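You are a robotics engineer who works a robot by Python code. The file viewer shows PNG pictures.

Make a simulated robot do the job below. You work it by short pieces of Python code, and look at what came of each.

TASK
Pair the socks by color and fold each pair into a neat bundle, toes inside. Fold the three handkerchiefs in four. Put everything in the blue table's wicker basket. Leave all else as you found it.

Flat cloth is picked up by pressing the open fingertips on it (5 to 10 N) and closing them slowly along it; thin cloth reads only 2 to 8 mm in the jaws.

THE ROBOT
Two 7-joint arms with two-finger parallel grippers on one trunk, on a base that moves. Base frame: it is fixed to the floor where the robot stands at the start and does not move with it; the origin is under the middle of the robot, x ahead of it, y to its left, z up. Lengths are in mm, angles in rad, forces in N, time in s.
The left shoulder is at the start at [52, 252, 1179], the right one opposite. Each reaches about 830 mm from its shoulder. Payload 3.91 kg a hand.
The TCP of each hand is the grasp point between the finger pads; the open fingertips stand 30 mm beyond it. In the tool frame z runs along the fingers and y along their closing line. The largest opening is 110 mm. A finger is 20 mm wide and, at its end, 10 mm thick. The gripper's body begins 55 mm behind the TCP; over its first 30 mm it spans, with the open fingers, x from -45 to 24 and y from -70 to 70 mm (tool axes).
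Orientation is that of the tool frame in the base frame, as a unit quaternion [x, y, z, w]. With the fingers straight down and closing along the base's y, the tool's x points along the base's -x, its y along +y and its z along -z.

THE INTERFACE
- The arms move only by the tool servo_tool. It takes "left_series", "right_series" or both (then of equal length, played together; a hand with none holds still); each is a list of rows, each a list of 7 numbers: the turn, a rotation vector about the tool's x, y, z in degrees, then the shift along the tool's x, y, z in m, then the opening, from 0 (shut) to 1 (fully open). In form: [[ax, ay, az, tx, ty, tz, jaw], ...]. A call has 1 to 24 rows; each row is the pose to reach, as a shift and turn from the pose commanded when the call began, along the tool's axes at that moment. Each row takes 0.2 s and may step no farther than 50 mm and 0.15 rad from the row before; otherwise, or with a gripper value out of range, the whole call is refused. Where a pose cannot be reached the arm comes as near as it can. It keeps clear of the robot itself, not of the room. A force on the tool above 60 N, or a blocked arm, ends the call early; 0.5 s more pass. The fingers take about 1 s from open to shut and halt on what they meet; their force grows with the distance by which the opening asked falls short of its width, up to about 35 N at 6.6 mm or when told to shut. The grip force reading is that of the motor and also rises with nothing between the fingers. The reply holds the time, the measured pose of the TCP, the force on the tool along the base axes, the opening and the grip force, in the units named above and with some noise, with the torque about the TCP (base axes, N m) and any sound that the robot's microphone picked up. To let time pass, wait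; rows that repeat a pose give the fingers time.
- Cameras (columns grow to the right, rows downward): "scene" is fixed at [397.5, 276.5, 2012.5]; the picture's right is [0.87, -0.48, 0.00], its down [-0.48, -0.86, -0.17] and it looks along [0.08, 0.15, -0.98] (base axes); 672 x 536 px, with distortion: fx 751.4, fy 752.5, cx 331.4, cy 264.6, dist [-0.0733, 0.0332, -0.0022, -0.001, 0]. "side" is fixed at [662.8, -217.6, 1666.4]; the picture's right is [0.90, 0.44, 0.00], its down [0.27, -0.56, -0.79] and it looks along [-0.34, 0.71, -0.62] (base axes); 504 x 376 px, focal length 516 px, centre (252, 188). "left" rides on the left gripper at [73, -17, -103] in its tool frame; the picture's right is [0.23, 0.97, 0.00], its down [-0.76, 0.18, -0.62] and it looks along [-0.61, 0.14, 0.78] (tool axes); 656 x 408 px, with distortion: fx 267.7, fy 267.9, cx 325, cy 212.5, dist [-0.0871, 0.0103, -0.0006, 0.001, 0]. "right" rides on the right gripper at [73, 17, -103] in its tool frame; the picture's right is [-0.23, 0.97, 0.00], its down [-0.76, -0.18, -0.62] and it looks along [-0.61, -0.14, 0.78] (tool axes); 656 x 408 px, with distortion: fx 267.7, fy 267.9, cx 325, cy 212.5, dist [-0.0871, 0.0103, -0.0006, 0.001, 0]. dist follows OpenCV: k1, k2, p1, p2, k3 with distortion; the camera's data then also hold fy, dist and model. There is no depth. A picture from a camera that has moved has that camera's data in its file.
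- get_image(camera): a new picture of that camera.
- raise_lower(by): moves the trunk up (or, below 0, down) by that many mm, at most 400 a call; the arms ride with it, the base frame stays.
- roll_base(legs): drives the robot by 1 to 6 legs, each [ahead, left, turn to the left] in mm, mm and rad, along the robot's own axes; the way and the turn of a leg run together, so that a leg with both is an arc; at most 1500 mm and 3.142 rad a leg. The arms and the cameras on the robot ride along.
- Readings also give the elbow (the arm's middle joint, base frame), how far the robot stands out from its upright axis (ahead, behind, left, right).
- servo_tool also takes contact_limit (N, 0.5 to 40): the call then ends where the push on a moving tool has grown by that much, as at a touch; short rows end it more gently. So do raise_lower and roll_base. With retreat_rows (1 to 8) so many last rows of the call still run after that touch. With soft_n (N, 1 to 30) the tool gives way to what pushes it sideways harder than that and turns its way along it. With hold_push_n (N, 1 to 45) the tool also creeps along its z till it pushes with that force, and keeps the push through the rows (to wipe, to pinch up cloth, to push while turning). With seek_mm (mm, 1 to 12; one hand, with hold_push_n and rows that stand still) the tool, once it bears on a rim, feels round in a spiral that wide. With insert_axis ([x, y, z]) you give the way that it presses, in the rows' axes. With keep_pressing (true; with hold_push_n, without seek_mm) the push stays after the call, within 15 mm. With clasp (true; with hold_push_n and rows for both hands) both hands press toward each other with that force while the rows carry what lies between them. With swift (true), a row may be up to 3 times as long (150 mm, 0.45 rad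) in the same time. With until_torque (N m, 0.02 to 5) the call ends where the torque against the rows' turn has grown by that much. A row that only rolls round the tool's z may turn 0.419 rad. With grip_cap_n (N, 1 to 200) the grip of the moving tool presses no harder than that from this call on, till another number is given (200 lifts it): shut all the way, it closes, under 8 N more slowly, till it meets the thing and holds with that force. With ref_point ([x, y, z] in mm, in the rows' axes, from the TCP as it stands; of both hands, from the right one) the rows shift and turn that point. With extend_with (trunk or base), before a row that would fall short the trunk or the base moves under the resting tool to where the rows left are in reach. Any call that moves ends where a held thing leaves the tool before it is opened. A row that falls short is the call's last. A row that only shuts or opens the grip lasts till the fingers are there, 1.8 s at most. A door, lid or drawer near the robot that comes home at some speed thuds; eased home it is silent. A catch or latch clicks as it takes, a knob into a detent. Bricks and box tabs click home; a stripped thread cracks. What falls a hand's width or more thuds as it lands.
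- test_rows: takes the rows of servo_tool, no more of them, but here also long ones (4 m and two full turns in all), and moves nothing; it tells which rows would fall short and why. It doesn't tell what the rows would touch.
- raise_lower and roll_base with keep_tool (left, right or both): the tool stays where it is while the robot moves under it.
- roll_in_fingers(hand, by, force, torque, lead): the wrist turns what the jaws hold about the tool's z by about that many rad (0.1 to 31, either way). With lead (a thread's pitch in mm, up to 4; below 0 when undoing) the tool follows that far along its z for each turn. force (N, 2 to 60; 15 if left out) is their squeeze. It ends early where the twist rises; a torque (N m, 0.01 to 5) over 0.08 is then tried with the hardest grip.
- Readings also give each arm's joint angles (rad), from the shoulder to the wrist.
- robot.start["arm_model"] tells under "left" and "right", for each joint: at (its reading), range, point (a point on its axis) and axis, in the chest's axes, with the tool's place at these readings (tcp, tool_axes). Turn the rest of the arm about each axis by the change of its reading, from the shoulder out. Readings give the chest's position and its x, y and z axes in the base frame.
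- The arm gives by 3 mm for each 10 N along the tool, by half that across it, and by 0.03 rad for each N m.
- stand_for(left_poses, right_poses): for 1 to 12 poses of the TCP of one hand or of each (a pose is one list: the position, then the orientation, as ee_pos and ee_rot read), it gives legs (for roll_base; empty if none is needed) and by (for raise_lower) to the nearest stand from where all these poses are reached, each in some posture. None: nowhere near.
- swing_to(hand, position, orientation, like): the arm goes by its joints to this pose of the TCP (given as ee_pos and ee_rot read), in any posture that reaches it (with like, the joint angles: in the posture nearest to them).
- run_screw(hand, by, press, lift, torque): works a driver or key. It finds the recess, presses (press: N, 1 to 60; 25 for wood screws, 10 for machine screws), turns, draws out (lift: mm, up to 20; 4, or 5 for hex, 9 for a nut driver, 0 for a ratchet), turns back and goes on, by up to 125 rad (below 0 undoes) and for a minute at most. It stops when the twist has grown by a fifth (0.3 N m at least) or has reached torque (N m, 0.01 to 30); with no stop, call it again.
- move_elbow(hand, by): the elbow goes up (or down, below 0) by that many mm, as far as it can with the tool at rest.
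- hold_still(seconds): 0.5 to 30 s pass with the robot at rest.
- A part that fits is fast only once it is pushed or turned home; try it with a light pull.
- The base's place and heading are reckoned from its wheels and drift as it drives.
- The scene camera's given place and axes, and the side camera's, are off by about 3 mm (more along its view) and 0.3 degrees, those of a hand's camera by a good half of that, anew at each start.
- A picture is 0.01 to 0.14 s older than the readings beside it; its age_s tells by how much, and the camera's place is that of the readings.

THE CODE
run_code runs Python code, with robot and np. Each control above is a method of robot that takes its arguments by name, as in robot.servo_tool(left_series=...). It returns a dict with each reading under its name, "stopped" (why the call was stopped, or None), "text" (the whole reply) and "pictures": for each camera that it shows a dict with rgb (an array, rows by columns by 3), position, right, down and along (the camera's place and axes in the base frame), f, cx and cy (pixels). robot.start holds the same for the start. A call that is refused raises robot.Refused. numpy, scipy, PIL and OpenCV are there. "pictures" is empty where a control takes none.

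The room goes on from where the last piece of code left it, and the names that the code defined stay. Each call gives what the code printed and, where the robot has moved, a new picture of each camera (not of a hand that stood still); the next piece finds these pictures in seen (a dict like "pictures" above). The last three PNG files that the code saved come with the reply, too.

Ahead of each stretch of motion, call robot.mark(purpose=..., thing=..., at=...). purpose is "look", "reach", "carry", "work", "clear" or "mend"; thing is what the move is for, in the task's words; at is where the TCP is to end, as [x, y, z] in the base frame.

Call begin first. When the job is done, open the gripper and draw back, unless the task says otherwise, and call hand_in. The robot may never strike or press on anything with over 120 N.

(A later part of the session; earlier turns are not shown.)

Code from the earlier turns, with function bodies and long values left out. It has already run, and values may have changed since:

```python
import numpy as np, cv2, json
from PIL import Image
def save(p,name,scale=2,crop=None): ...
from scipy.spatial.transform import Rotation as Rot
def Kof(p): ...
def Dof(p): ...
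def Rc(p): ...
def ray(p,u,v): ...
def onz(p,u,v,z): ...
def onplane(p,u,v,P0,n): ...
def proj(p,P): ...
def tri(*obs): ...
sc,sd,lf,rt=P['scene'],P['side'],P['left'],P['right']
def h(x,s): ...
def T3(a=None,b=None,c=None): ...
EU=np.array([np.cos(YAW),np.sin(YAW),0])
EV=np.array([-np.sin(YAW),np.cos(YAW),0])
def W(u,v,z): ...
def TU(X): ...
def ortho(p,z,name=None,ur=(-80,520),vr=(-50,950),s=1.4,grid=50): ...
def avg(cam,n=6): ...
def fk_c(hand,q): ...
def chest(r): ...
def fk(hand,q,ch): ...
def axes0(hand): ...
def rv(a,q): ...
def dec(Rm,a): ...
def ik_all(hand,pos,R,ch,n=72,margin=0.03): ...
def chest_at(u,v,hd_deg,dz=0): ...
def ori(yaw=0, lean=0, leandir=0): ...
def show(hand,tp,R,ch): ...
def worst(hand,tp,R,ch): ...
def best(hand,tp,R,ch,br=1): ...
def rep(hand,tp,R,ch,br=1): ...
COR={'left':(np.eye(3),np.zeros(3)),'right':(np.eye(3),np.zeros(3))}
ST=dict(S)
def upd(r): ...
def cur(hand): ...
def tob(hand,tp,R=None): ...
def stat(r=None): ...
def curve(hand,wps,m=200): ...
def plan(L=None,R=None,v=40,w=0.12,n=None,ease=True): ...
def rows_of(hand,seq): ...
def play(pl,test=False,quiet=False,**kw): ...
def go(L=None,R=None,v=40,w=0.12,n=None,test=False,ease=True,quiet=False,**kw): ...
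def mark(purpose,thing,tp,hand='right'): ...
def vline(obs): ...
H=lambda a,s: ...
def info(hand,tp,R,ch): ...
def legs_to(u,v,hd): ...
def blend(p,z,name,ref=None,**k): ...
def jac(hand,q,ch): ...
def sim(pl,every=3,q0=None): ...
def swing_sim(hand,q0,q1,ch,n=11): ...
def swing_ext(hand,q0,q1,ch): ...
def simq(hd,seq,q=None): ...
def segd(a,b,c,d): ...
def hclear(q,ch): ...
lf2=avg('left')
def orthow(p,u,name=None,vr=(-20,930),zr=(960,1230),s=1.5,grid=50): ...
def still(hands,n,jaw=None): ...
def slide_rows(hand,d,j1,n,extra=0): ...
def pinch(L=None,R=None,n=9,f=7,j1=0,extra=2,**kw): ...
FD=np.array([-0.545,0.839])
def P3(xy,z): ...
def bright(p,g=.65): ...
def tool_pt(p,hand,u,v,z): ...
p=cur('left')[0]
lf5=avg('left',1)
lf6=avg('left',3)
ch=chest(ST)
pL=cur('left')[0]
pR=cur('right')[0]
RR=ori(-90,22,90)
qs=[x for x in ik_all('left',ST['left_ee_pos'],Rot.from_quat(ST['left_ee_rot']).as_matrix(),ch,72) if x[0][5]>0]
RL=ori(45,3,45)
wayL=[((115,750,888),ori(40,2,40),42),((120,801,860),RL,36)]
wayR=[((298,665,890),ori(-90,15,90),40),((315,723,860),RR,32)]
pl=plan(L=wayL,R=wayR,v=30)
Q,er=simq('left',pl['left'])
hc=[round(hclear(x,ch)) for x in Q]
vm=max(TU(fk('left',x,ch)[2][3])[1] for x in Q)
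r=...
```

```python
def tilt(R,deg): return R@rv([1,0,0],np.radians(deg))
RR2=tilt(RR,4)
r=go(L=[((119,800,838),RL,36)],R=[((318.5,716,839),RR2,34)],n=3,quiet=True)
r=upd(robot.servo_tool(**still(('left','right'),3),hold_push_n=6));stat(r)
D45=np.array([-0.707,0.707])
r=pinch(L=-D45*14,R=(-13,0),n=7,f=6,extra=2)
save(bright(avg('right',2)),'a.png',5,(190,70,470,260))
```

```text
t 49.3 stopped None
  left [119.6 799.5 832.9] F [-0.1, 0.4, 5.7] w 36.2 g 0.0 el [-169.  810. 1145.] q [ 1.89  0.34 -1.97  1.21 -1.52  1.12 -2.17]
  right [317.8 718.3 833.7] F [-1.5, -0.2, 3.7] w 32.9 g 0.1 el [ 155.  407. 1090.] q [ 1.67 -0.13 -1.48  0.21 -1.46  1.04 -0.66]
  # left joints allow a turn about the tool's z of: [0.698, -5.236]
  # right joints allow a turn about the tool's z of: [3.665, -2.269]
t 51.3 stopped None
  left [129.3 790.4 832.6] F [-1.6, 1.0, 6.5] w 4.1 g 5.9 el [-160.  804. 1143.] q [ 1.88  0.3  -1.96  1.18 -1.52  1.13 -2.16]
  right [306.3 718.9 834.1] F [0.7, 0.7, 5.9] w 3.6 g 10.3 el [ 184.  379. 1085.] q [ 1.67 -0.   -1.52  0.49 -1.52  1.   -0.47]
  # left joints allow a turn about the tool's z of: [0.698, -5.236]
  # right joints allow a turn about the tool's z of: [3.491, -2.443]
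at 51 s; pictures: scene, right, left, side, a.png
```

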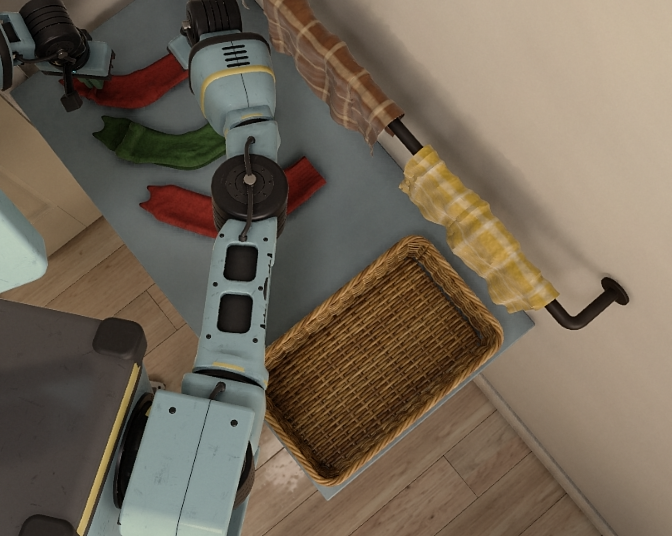

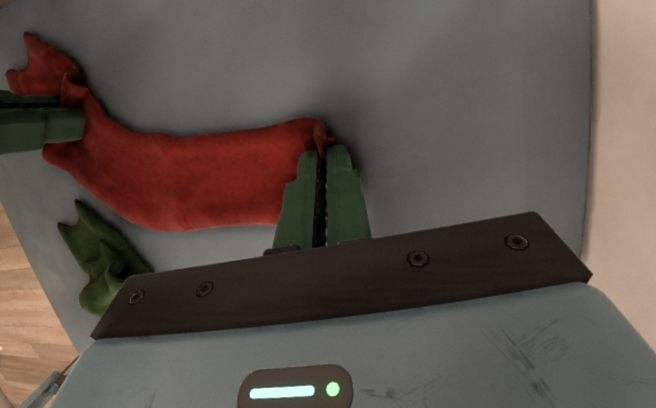

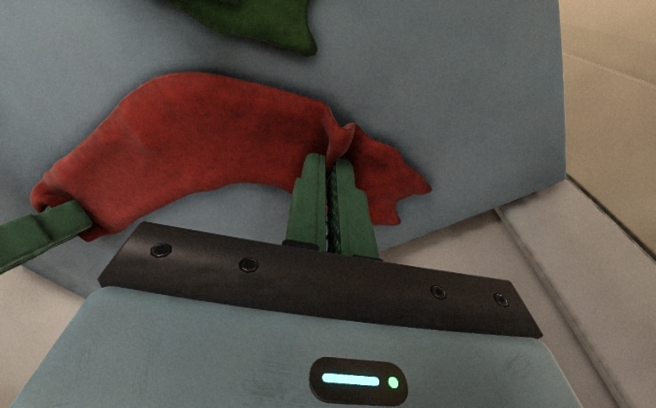

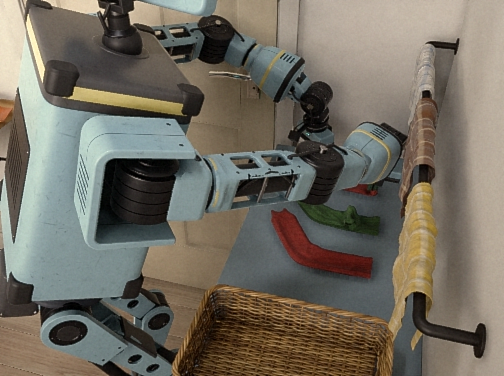

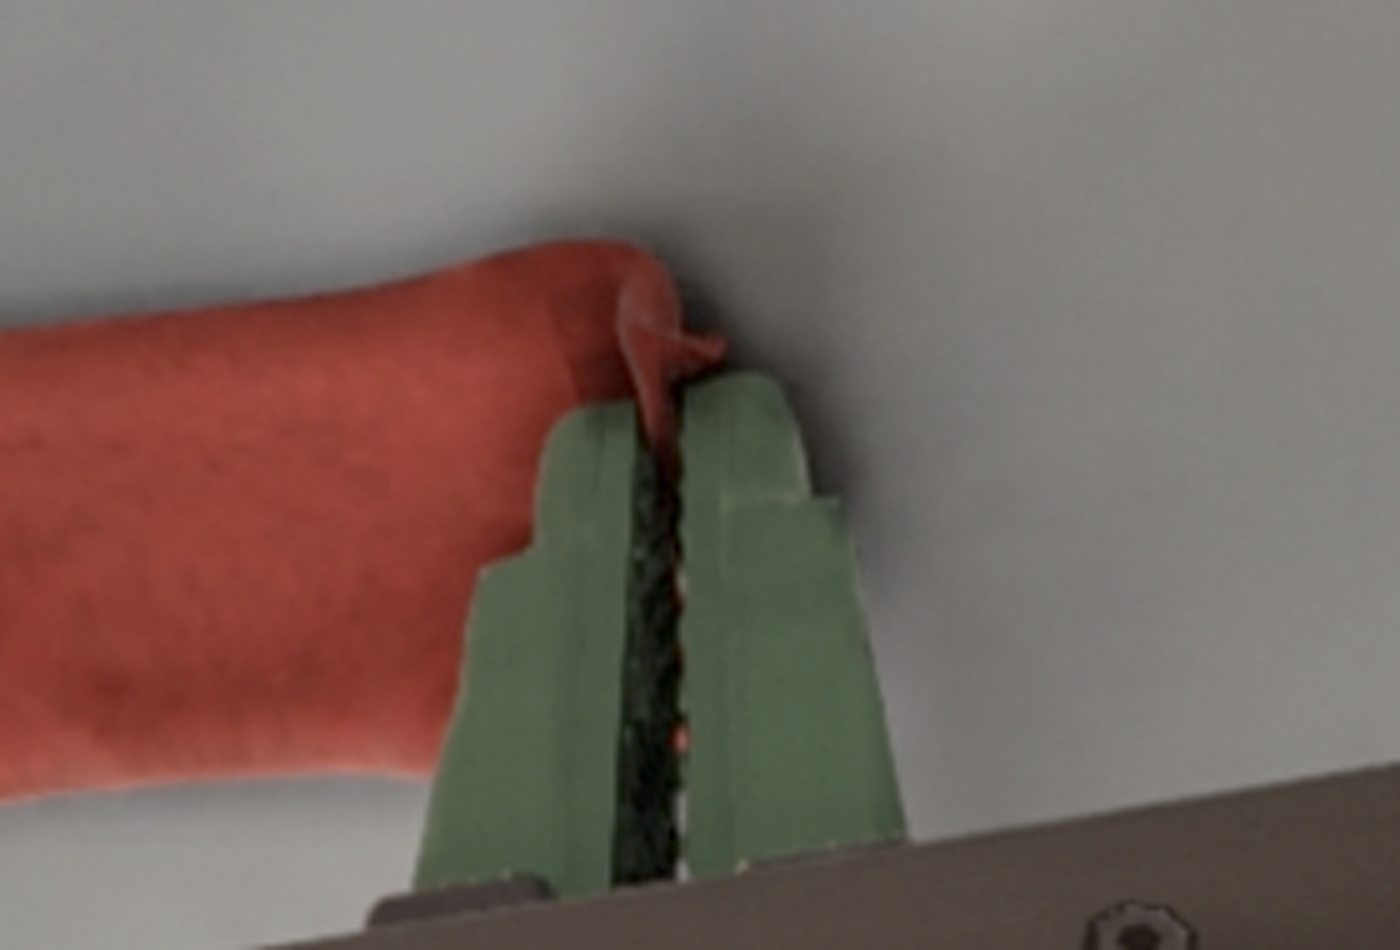

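```python
pL=cur('left')[0];pR=cur('right')[0]
def o3(dv,fd,z,du=0): return np.array([du+FD[0]*fd,dv+FD[1]*fd,z])
offs=[o3(-8,0,40,-8),o3(-60,0,95,-25),o3(-160,0,98,-38),o3(-291,76,66)]
pl=plan(L=[(pL+o,RL) for o in offs],R=[(pR+o,RR if i else RR2) for i,o in enumerate(offs)],v=32)
play(pl,test=True);sim(pl,3)
mark('carry','red sock',pR+o3(-291,24,5));r=play(pl)
```

```text
11 rows: every row is in reach
left 0 [126. 789. 850.] err 0.0 el [-168.  809. 1148.] wr [ 119.  782. 1039.] [ 1.89  0.34 -1.92  1.23 -1.55  1.17 -2.14]
left 3 [106. 740. 925.] err 0.0 el [-188.  824. 1183.] wr [  99.  733. 1115.] [ 1.99  0.41 -1.81  1.52 -1.58  1.32 -1.94]
left 6 [ 93. 652. 930.] err 0.0 el [-167.  810. 1182.] wr [  86.  645. 1120.] [ 1.98  0.34 -1.78  1.71 -1.63  1.36 -1.67]
left 9 [ 88. 574. 906.] err 0.0 el [-131.  780. 1165.] wr [  81.  567. 1096.] [ 1.93  0.2  -1.79  1.77 -1.69  1.36 -1.46]
left 10 [ 88. 563. 899.] err 0.0 el [-126.  774. 1159.] wr [  81.  556. 1088.] [ 1.92  0.18 -1.8   1.76 -1.71  1.35 -1.43]
right 0 [303. 717. 851.] err 0.0 el [ 197.  368. 1093.] wr [ 316.  645. 1026.] [ 1.69  0.05 -1.53  0.61 -1.54  1.02 -0.4 ]
right 3 [283. 669. 926.] err 0.0 el [ 258.  292. 1136.] wr [ 286.  597. 1102.] [ 1.83  0.34 -1.59  1.22 -1.66  1.09  0.  ]
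right 6 [270. 581. 932.] err 0.0 el [ 286.  203. 1141.] wr [ 270.  510. 1108.] [ 1.83  0.62 -1.6   1.64 -1.75  1.1   0.17]
right 9 [265. 502. 908.] err 0.0 el [ 287.  127. 1129.] wr [ 265.  431. 1084.] [ 1.75  0.85 -1.6   1.88 -1.83  1.06  0.19]
right 10 [265. 492. 900.] err 0.0 el [ 286.  116. 1125.] wr [ 265.  420. 1076.] [ 1.73  0.87 -1.59  1.9  -1.85  1.05  0.19]
t 54.1 stopped None
  left [ 87.7 562.5 896. ] F [0.1, 0.4, 0.0] w 4.1 g 6.2 el [-116.  766. 1195.] q [ 2.04  0.14 -1.94  1.77 -1.62  1.22 -1.41]
  right [264.  491.8 898.6] F [-0.7, 0.2, -0.1] w 3.6 g 9.5 el [ 288.  120. 1134.] q [ 1.78  0.87 -1.66  1.9  -1.83  1.02  0.21]
  # left joints allow a turn about the tool's z of: [1.571, -4.363]
  # right joints allow a turn about the tool's z of: [2.793, -3.142]
at 54 s; pictures: scene, right, left, side
```

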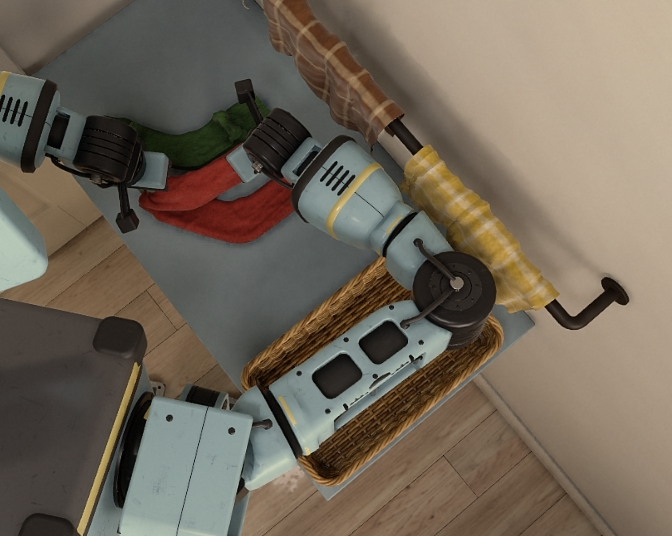

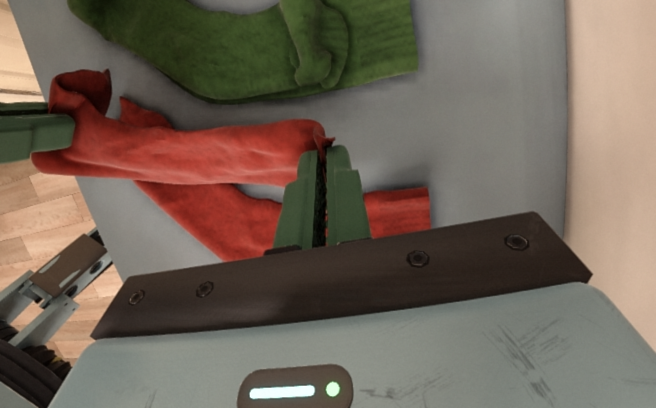

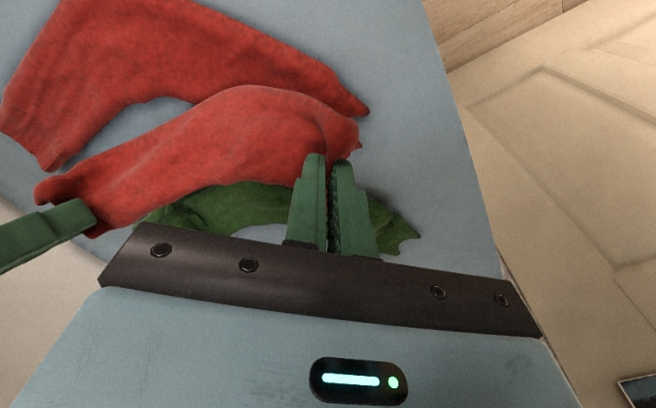

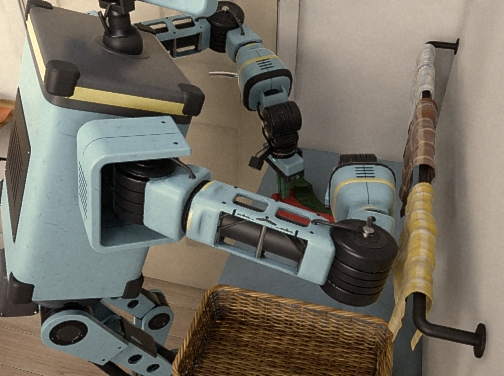

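```python
offs=[o3(-291,70,53),o3(-291,46,24),o3(-291,24,6)]
r=go(L=[(pL+o,RL) for o in offs],R=[(pR+o,RR) for o in offs],v=13)
save(avg('left',2),'a.png',2);save(avg('right',2),'b.png',2)
```

```text
t 56.4 stopped None
  left [115.9 519.4 838.7] F [0.1, 0.1, 0.0] w 4.1 g 5.9 el [ -82.  720. 1154.] q [ 1.92 -0.04 -1.99  1.57 -1.67  1.16 -1.4 ]
  right [293.2 448.3 839.9] F [-0.6, 0.0, 0.2] w 3.6 g 10.2 el [ 281.   86. 1117.] q [ 1.69  0.96 -1.72  1.84 -1.86  0.88  0.07]
  # left joints allow a turn about the tool's z of: [1.571, -5.061]
  # right joints allow a turn about the tool's z of: [2.967, -3.142]
at 56 s; pictures: scene, right, left, side, a.png, b.png
```

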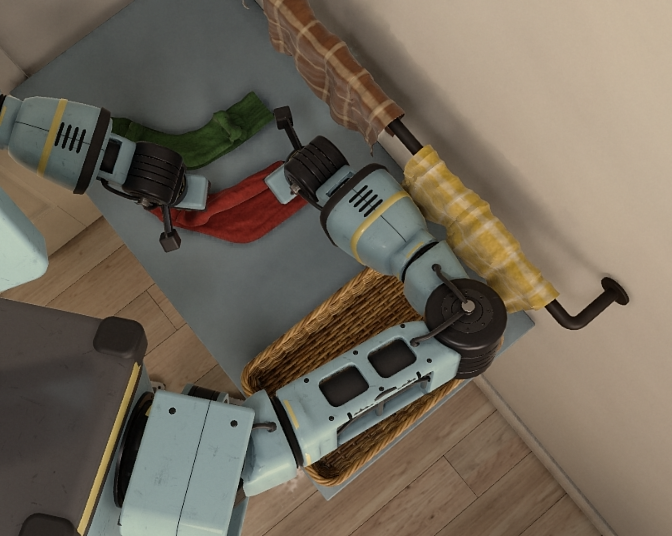

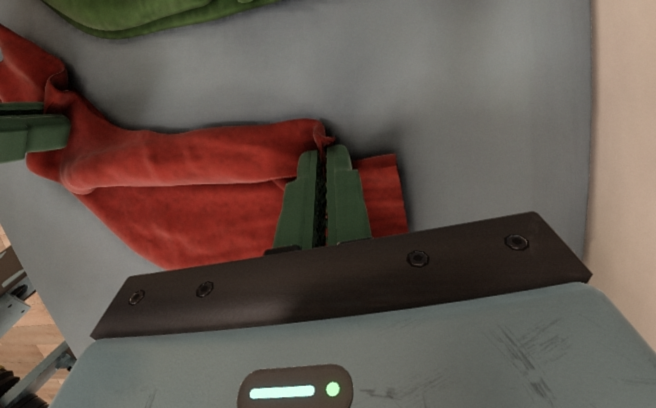

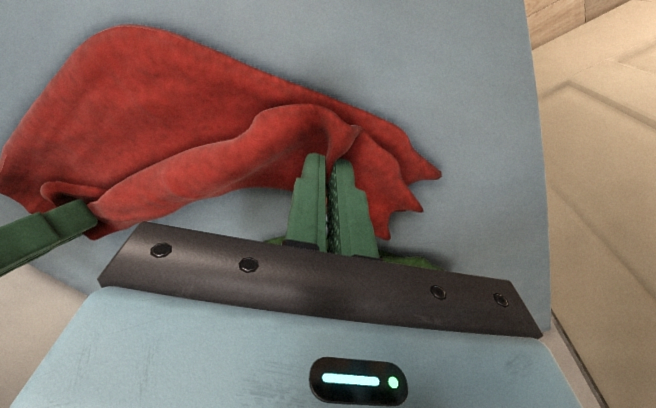

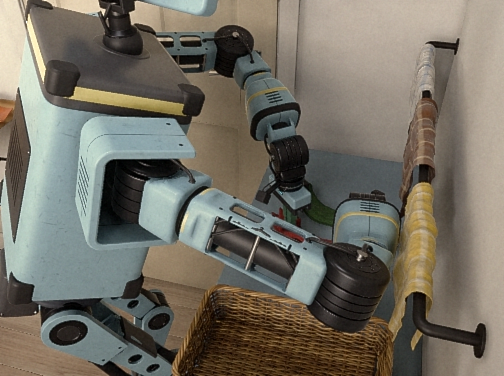

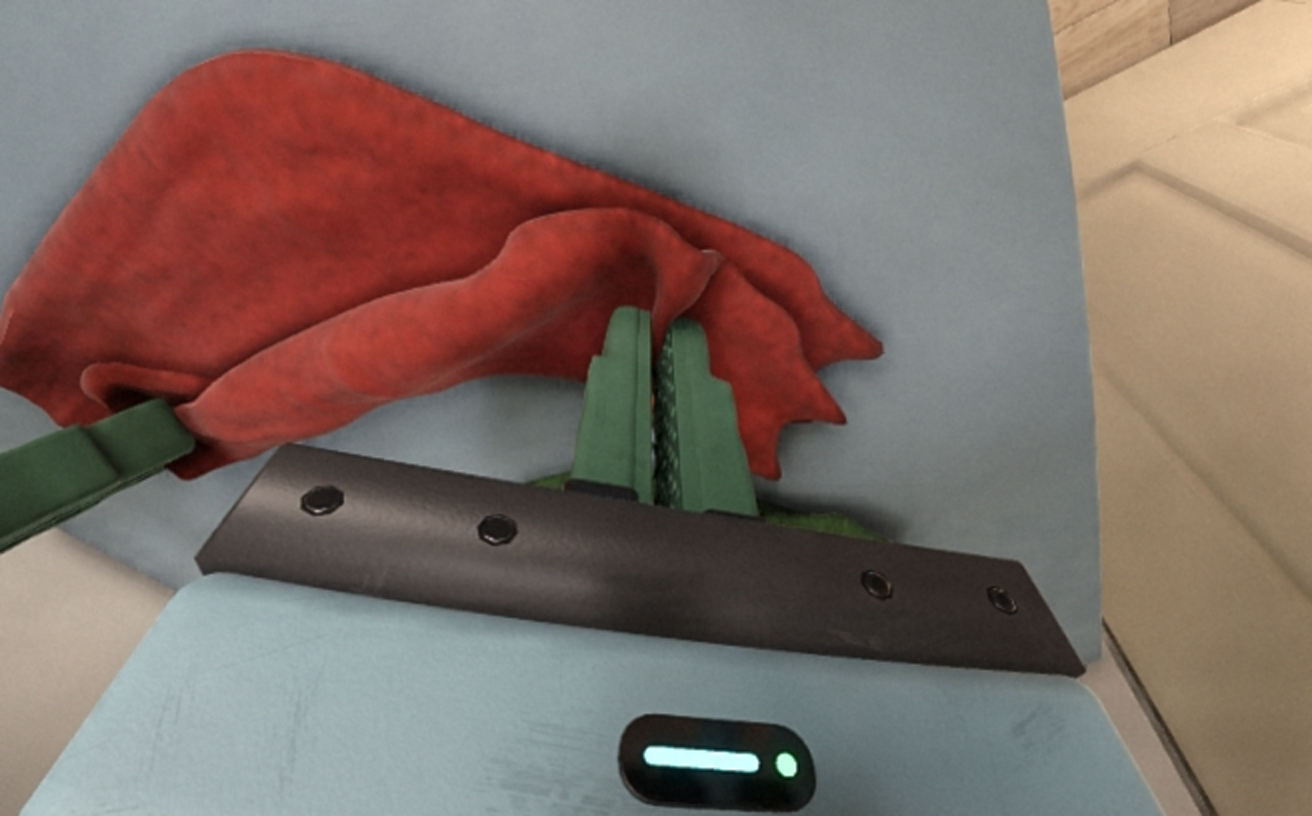

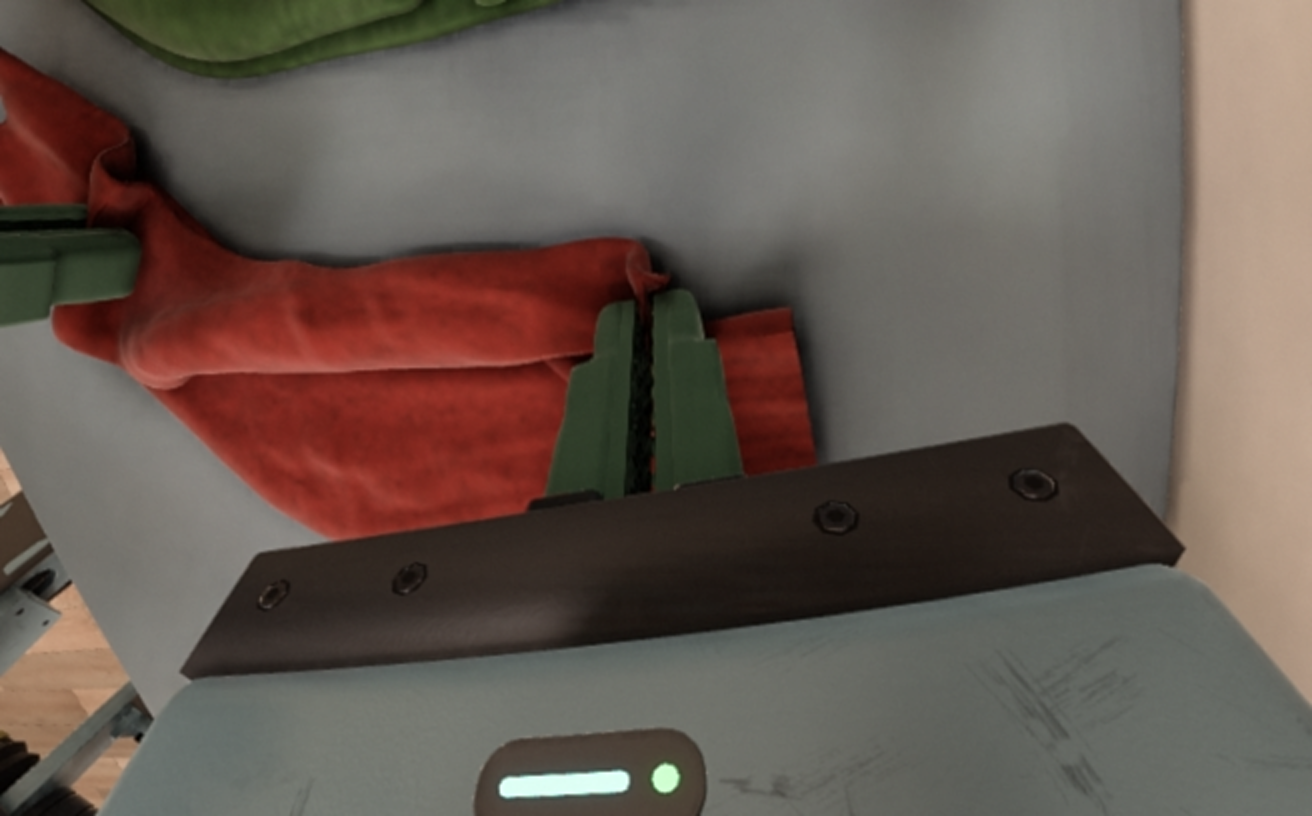

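```python
pL=cur('left')[0];pR=cur('right')[0]
mark('clear','red sock',(-10,570,960),'left')
a=pL+(-10,-5,0);b=pR+(4,-6,0)
r=go(L=[(a,RL,0)],R=[(b,RR,0)],n=2,quiet=True)
r=go(L=[(a+(0,0,2),RL,28)],R=[(b+(3,0,2),RR,30)],n=3,quiet=True)
wayL=[(a+(0,0,45),RL,36),((50,540,935),ori(40),45),((-10,570,960),ori(33),50)]
wayR=[(b+(0,0,45),RR,36),((250,470,920),ori(-100,10,90),45),((215,490,930),ori(-110,5,90),50)]
pl=plan(L=wayL,R=wayR,v=35);play(pl,test=True);Q,er=simq('left',pl['left']);hc=[round(hclear(x,ch)) for x in Q];vm=max(TU(fk('left',x,ch)[2][3])[1] for x in Q);print(hc,vm,Q[-1].round(2))
if min(hc)>90 and vm<830:
    r=play(pl);sc1=avg('scene',3);rt8=avg('right',2)
    k=dict(ur=(0,400),vr=(380,800),s=1.7,grid=20)
    Image.fromarray(np.hstack([ortho(sc1,805,**k),ortho(rt8,805,**k)])).save('a.png')
```

```text
7 rows: every row is in reach
[191, 196, 195, 193, 194, 195, 194] 818.7992662083491 [ 2.08  0.39 -1.78  2.16 -1.57  1.37 -1.5 ]
t 60.2 stopped None
  left [ -9.9 570.9 959.9] F [-0.1, 0.3, -0.7] w 49.0 g 0.1 el [-180.  815. 1237.] q [ 2.17  0.38 -1.87  2.16 -1.53  1.28 -1.51]
  right [214.5 489.6 930.4] F [-0.7, 0.1, 0.3] w 48.7 g 0.0 el [ 292.  176. 1160.] q [ 1.9   0.7  -1.68  1.93 -1.7   1.36  0.7 ]
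  # left joints allow a turn about the tool's z of: [1.396, -4.538]
  # right joints allow a turn about the tool's z of: [2.269, -3.665]
at 60 s; pictures: scene, right, left, side, a.png
```

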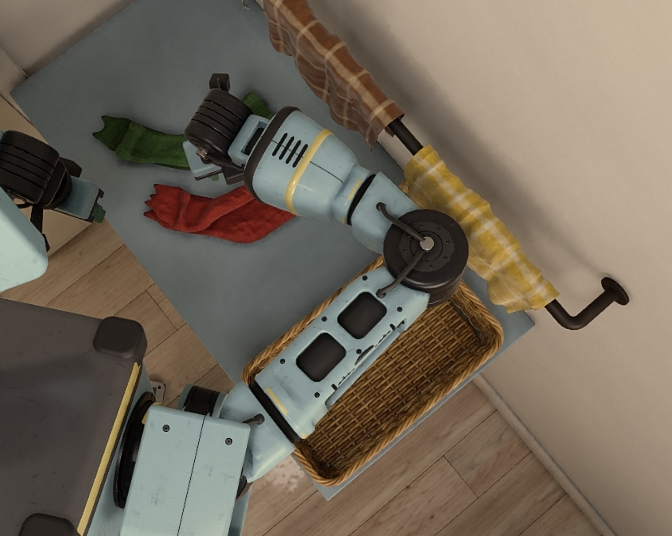

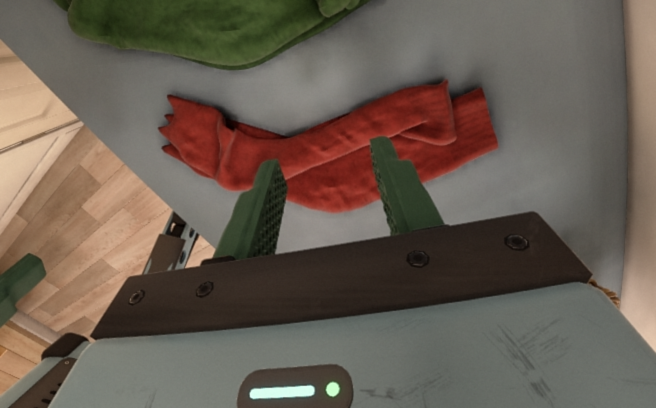

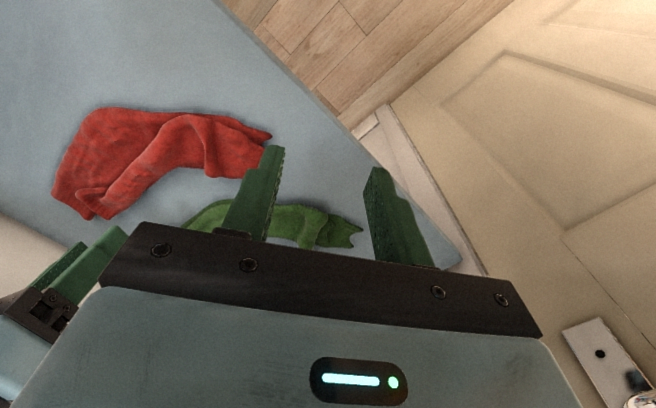

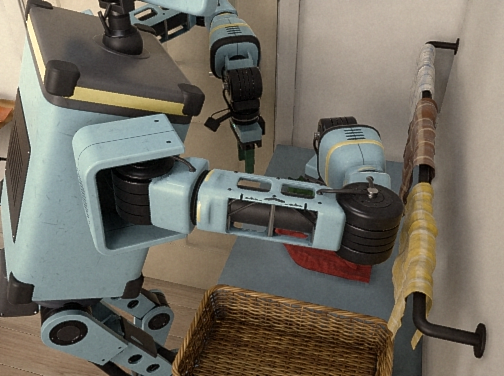

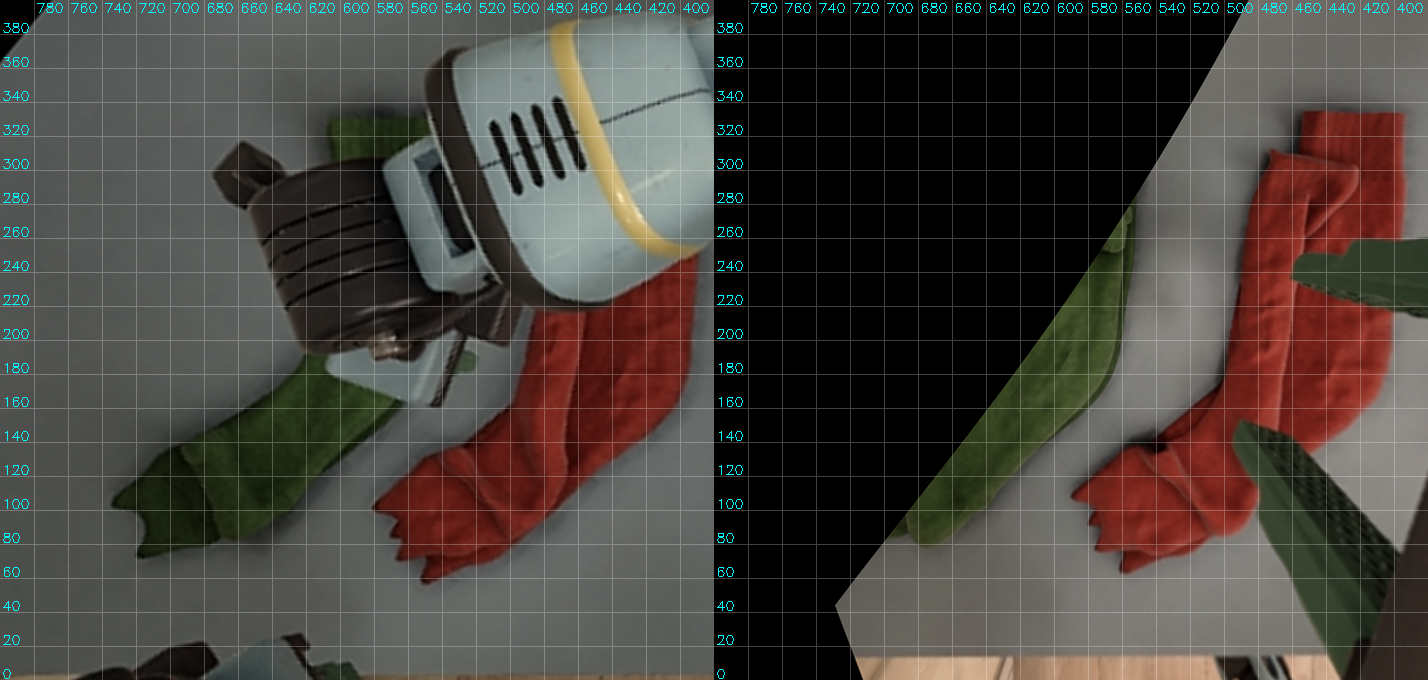

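```python
COR['right']=(np.eye(3),5*EU+2*EV)
RG=tilt(ori(-143),-3)
way=[((150,625,915),ori(-132),46),((110,687,865),RG,44)]
pl=plan(R=way,v=35);play(pl,test=True);sim(pl,3)
mark('reach','green socks',(110,687,836));r=play(pl)
rt9=avg('right',3)
def tips(hand,im,k,z=None,tp=None,R=None,w=None):
    p,Rr=cur(hand);p=p if tp is None else np.array(tp,float);Rr=Rr if R is None else R;w=w or ST[hand+'_width']
    for sg in(1,-1):
        pts=[TU(W(*p)+Rr@np.array([x,sg*y,30])) for x,y in((-10,w/2),(10,w/2),(10,w/2+10),(-10,w/2+10))]
        cv2.polylines(im,[np.array([[(k['vr'][1]-q[1])*k['s'],(k['ur'][1]-q[0])*k['s']] for q in pts]).round().astype('i4')],True,(255,255,0),1)
    return im
def wcam(p,hand):
    Rk,tk=COR[hand];q=dict(p);q['position']=Rk.T@(p['position']-tk)
    for a in('right','down','along'): q[a]=Rk.T@p[a]
    return q
def br(p,g=.65): q=dict(p);q['rgb']=bright(p,g);return q
k=dict(ur=(30,200),vr=(600,780),s=5,grid=20)
Image.fromarray(tips('right',ortho(br(wcam(rt9,'right')),806,**k),k)).save('a.png')
```

```text
8 rows: every row is in reach
right 0 [202. 508. 930.] err 0.0 el [ 289.  199. 1158.] wr [ 207.  494. 1119.] [ 1.9   0.64 -1.67  1.88 -1.69  1.38  0.77]
right 3 [160. 605. 919.] err 0.0 el [ 251.  311. 1152.] wr [ 165.  604. 1109.] [ 1.89  0.28 -1.68  1.54 -1.64  1.42  1.06]
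right 6 [117. 678. 875.] err 0.0 el [ 185.  392. 1128.] wr [ 117.  687. 1065.] [ 1.82 -0.03 -1.73  1.16 -1.65  1.41  1.22]
right 7 [110. 687. 865.] err 0.0 el [ 172.  402. 1122.] wr [ 109.  697. 1055.] [ 1.8  -0.08 -1.74  1.09 -1.66  1.41  1.24]
t 62.2 stopped None
  left [ -9.7 570.6 960.2] F [0.3, 0.1, -0.4] w 49.0 g 0.1 el [-179.  814. 1237.] q [ 2.17  0.37 -1.87  2.16 -1.52  1.28 -1.51]
  right [109.7 687.5 863.7] F [-0.2, -0.3, 0.5] w 45.8 g 0.1 el [ 170.  403. 1117.] q [ 1.78 -0.09 -1.72  1.08 -1.68  1.43  1.23]
  # right joints allow a turn about the tool's z of: [1.745, -4.189]
at 62 s; pictures: scene, right, side, a.png
```

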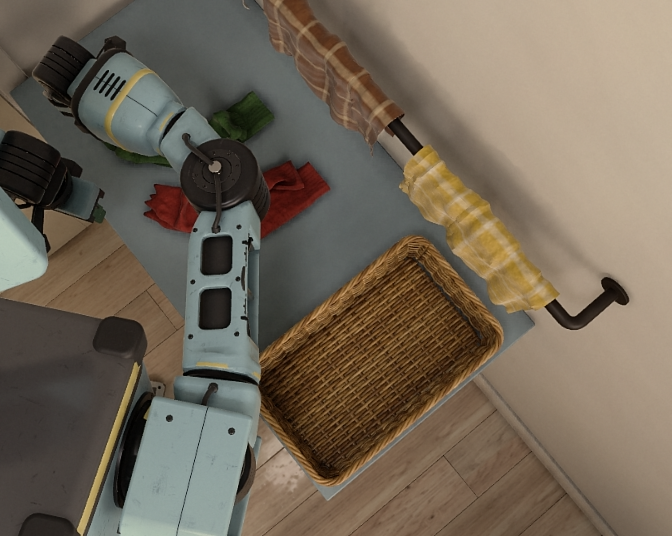

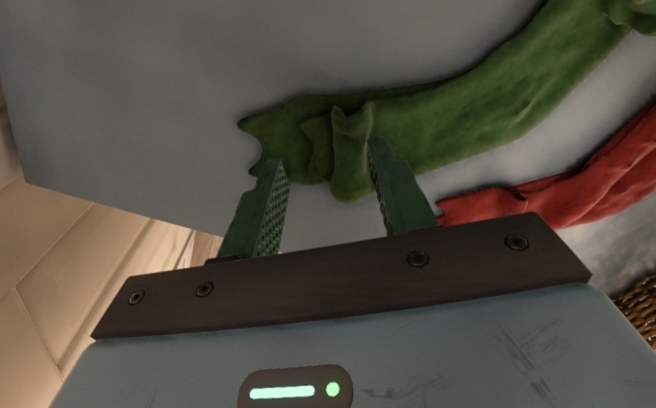

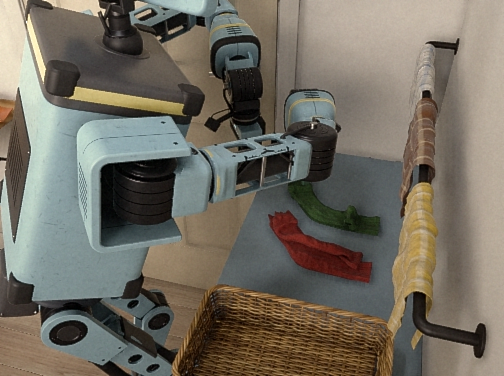

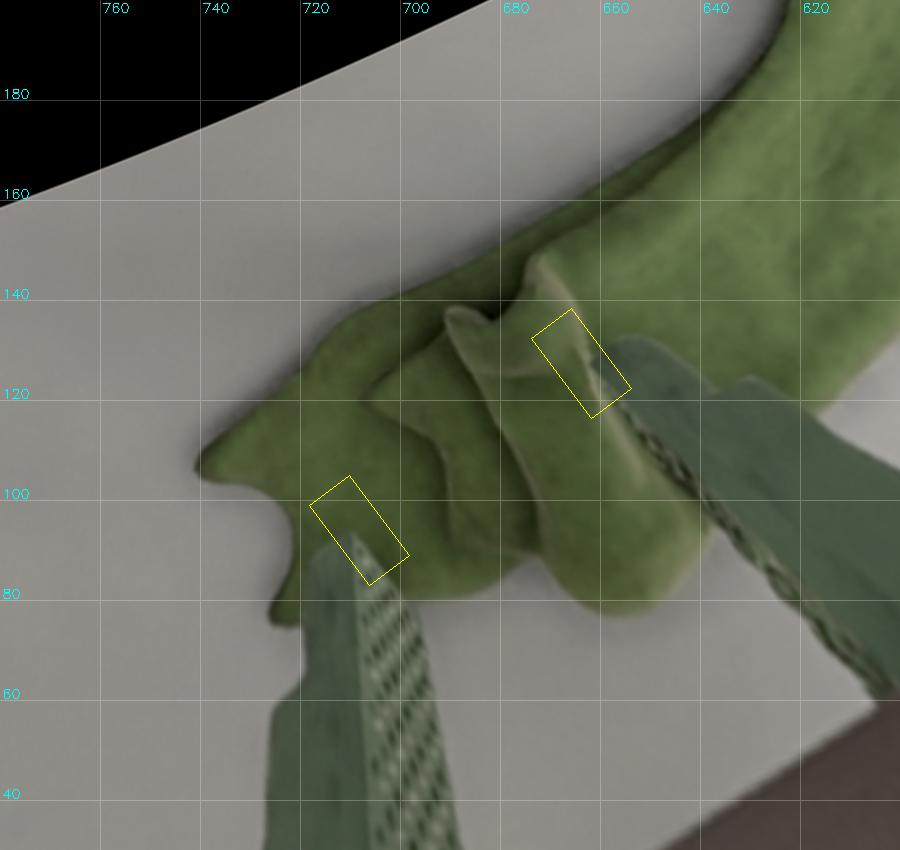

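```python
r=go(R=[((113.5,686,840),RG,54)],n=3,quiet=True)
r=upd(robot.servo_tool(**still(('right',),3),hold_push_n=7));stat(r)
r=pinch(R=np.array([0.6,-0.8])*10,n=9,f=7,extra=2)
rt10=avg('right',2);save(bright(rt10),'a.png',5,(190,70,470,260))
```

```text
t 64.3 stopped None
  left [-10.  570.1 960.1] F [0.3, -0.1, -0.6] w 49.0 g 0.0 el [-179.  814. 1237.] q [ 2.17  0.37 -1.87  2.16 -1.52  1.28 -1.51]
  right [114.1 685.8 834.9] F [0.6, -0.1, 6.9] w 54.2 g 0.0 el [ 168.  401. 1101.] q [ 1.74 -0.09 -1.74  1.04 -1.71  1.38  1.21]
  # right joints allow a turn about the tool's z of: [1.745, -4.189]
t 66.7 stopped None
  left [-10.2 570.  960. ] F [0.4, 0.2, -0.4] w 49.0 g 0.0 el [-179.  814. 1237.] q [ 2.17  0.37 -1.87  2.16 -1.52  1.28 -1.51]
  right [119.3 678.2 834.8] F [-1.7, 1.7, 5.9] w 7.2 g 12.1 el [ 176.  394. 1101.] q [ 1.74 -0.06 -1.74  1.08 -1.71  1.37  1.22]
  # right joints allow a turn about the tool's z of: [1.745, -4.189]
at 67 s; pictures: scene, right, side, a.png
```

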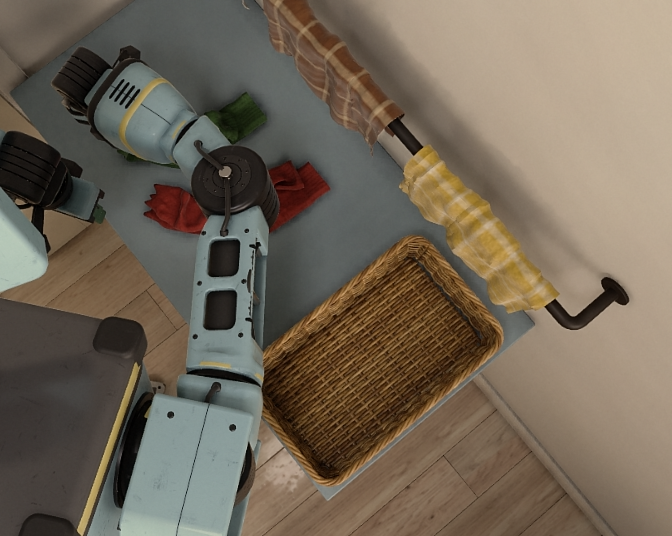

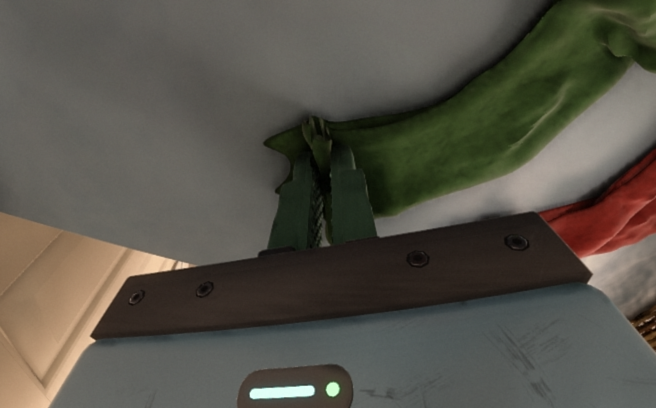

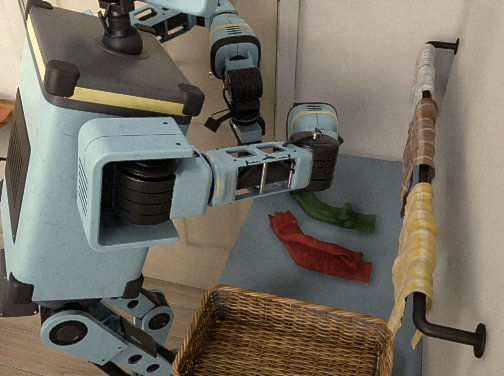

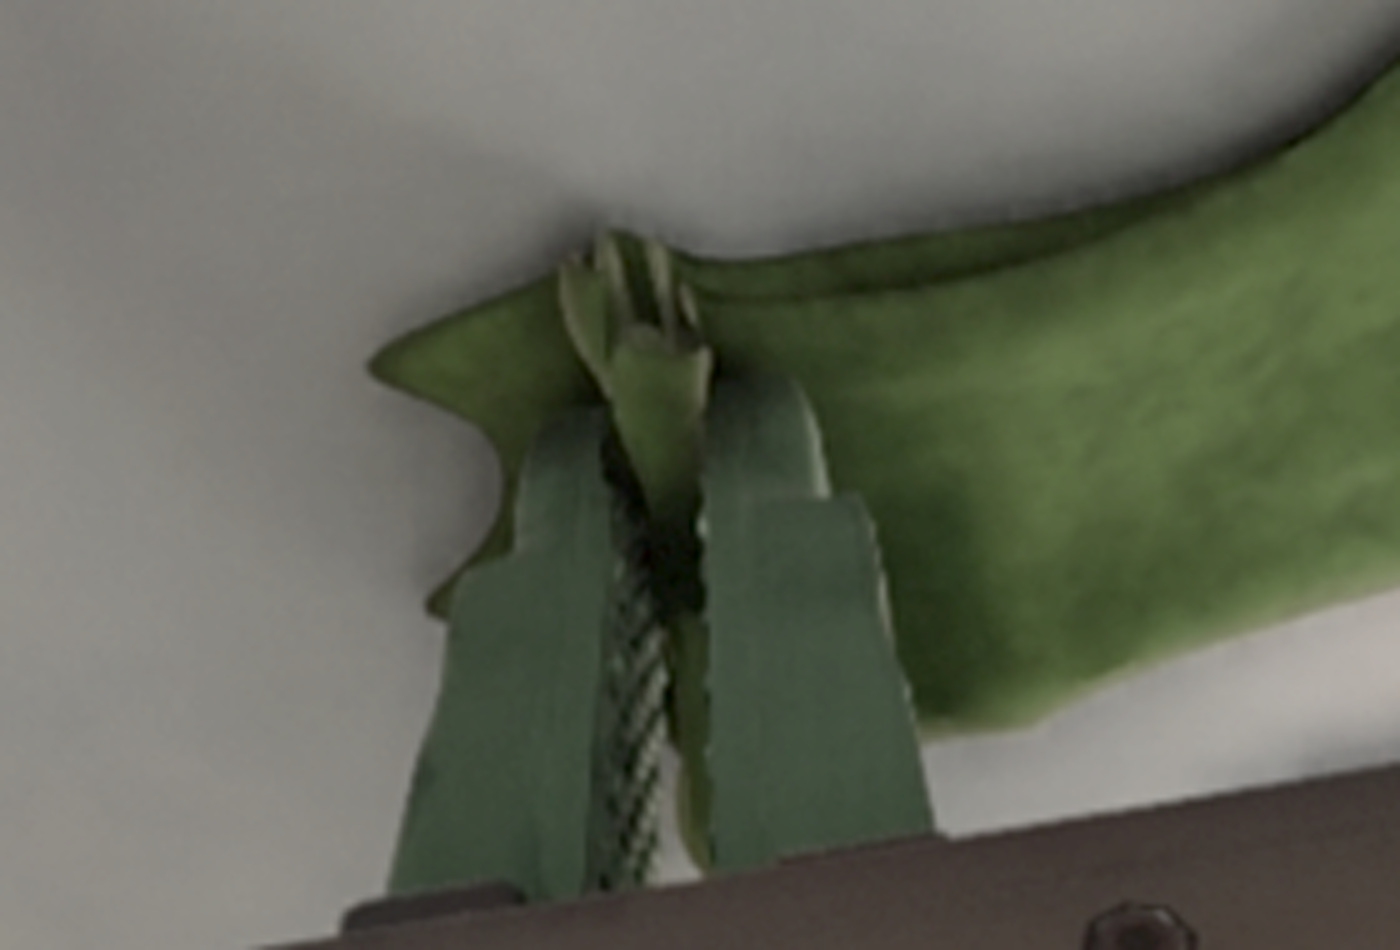

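```python
way=[((128,670,880),RG),((160,645,990),ori(-135)),((178,615,1100),ori(-125)),((178,560,1185),ori(-112))]
pl=plan(R=way,v=35);play(pl,test=True);sim(pl,3)
mark('carry','green socks',(240,120,1120));r=play(pl)
lf8=avg('left',2);sd2=avg('side',3);save(bright(sd2),'a.png',4,(220,20,480,300));save(lf8,'b.png',2)
```

```text
12 rows: every row is in reach
right 0 [123. 675. 854.] err 0.0 el [ 183.  390. 1112.] wr [ 122.  684. 1043.] [ 1.77 -0.03 -1.73  1.13 -1.7   1.4   1.23]
right 3 [150. 654. 954.] err 0.0 el [ 221.  358. 1171.] wr [ 153.  658. 1144.] [ 1.94  0.11 -1.66  1.31 -1.57  1.5   1.15]
right 6 [ 174.  629. 1056.] err 0.0 el [ 237.  328. 1233.] wr [ 179.  631. 1246.] [ 2.13  0.21 -1.61  1.38 -1.41  1.6   0.97]
right 9 [ 178.  587. 1151.] err 0.0 el [ 241.  290. 1291.] wr [ 183.  589. 1341.] [ 2.31  0.31 -1.58  1.46 -1.25  1.7   0.77]
right 11 [ 178.  560. 1185.] err 0.0 el [ 242.  265. 1313.] wr [ 183.  562. 1375.] [ 2.39  0.37 -1.58  1.51 -1.17  1.74  0.67]
t 69.6 stopped None
  left [ -9.9 570.2 960.2] F [0.2, 0.5, -0.2] w 49.0 g 0.0 el [-179.  814. 1237.] q [ 2.17  0.37 -1.87  2.16 -1.52  1.28 -1.51]
  right [ 177.3  559.1 1182.3] F [-0.3, 0.0, -0.1] w 7.2 g 11.4 el [ 248.  268. 1299.] q [ 2.34  0.38 -1.52  1.52 -1.22  1.78  0.7 ]
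  # right joints allow a turn about the tool's z of: [2.793, -3.665]
at 72 s; pictures: scene, right, side, a.png, b.png
```

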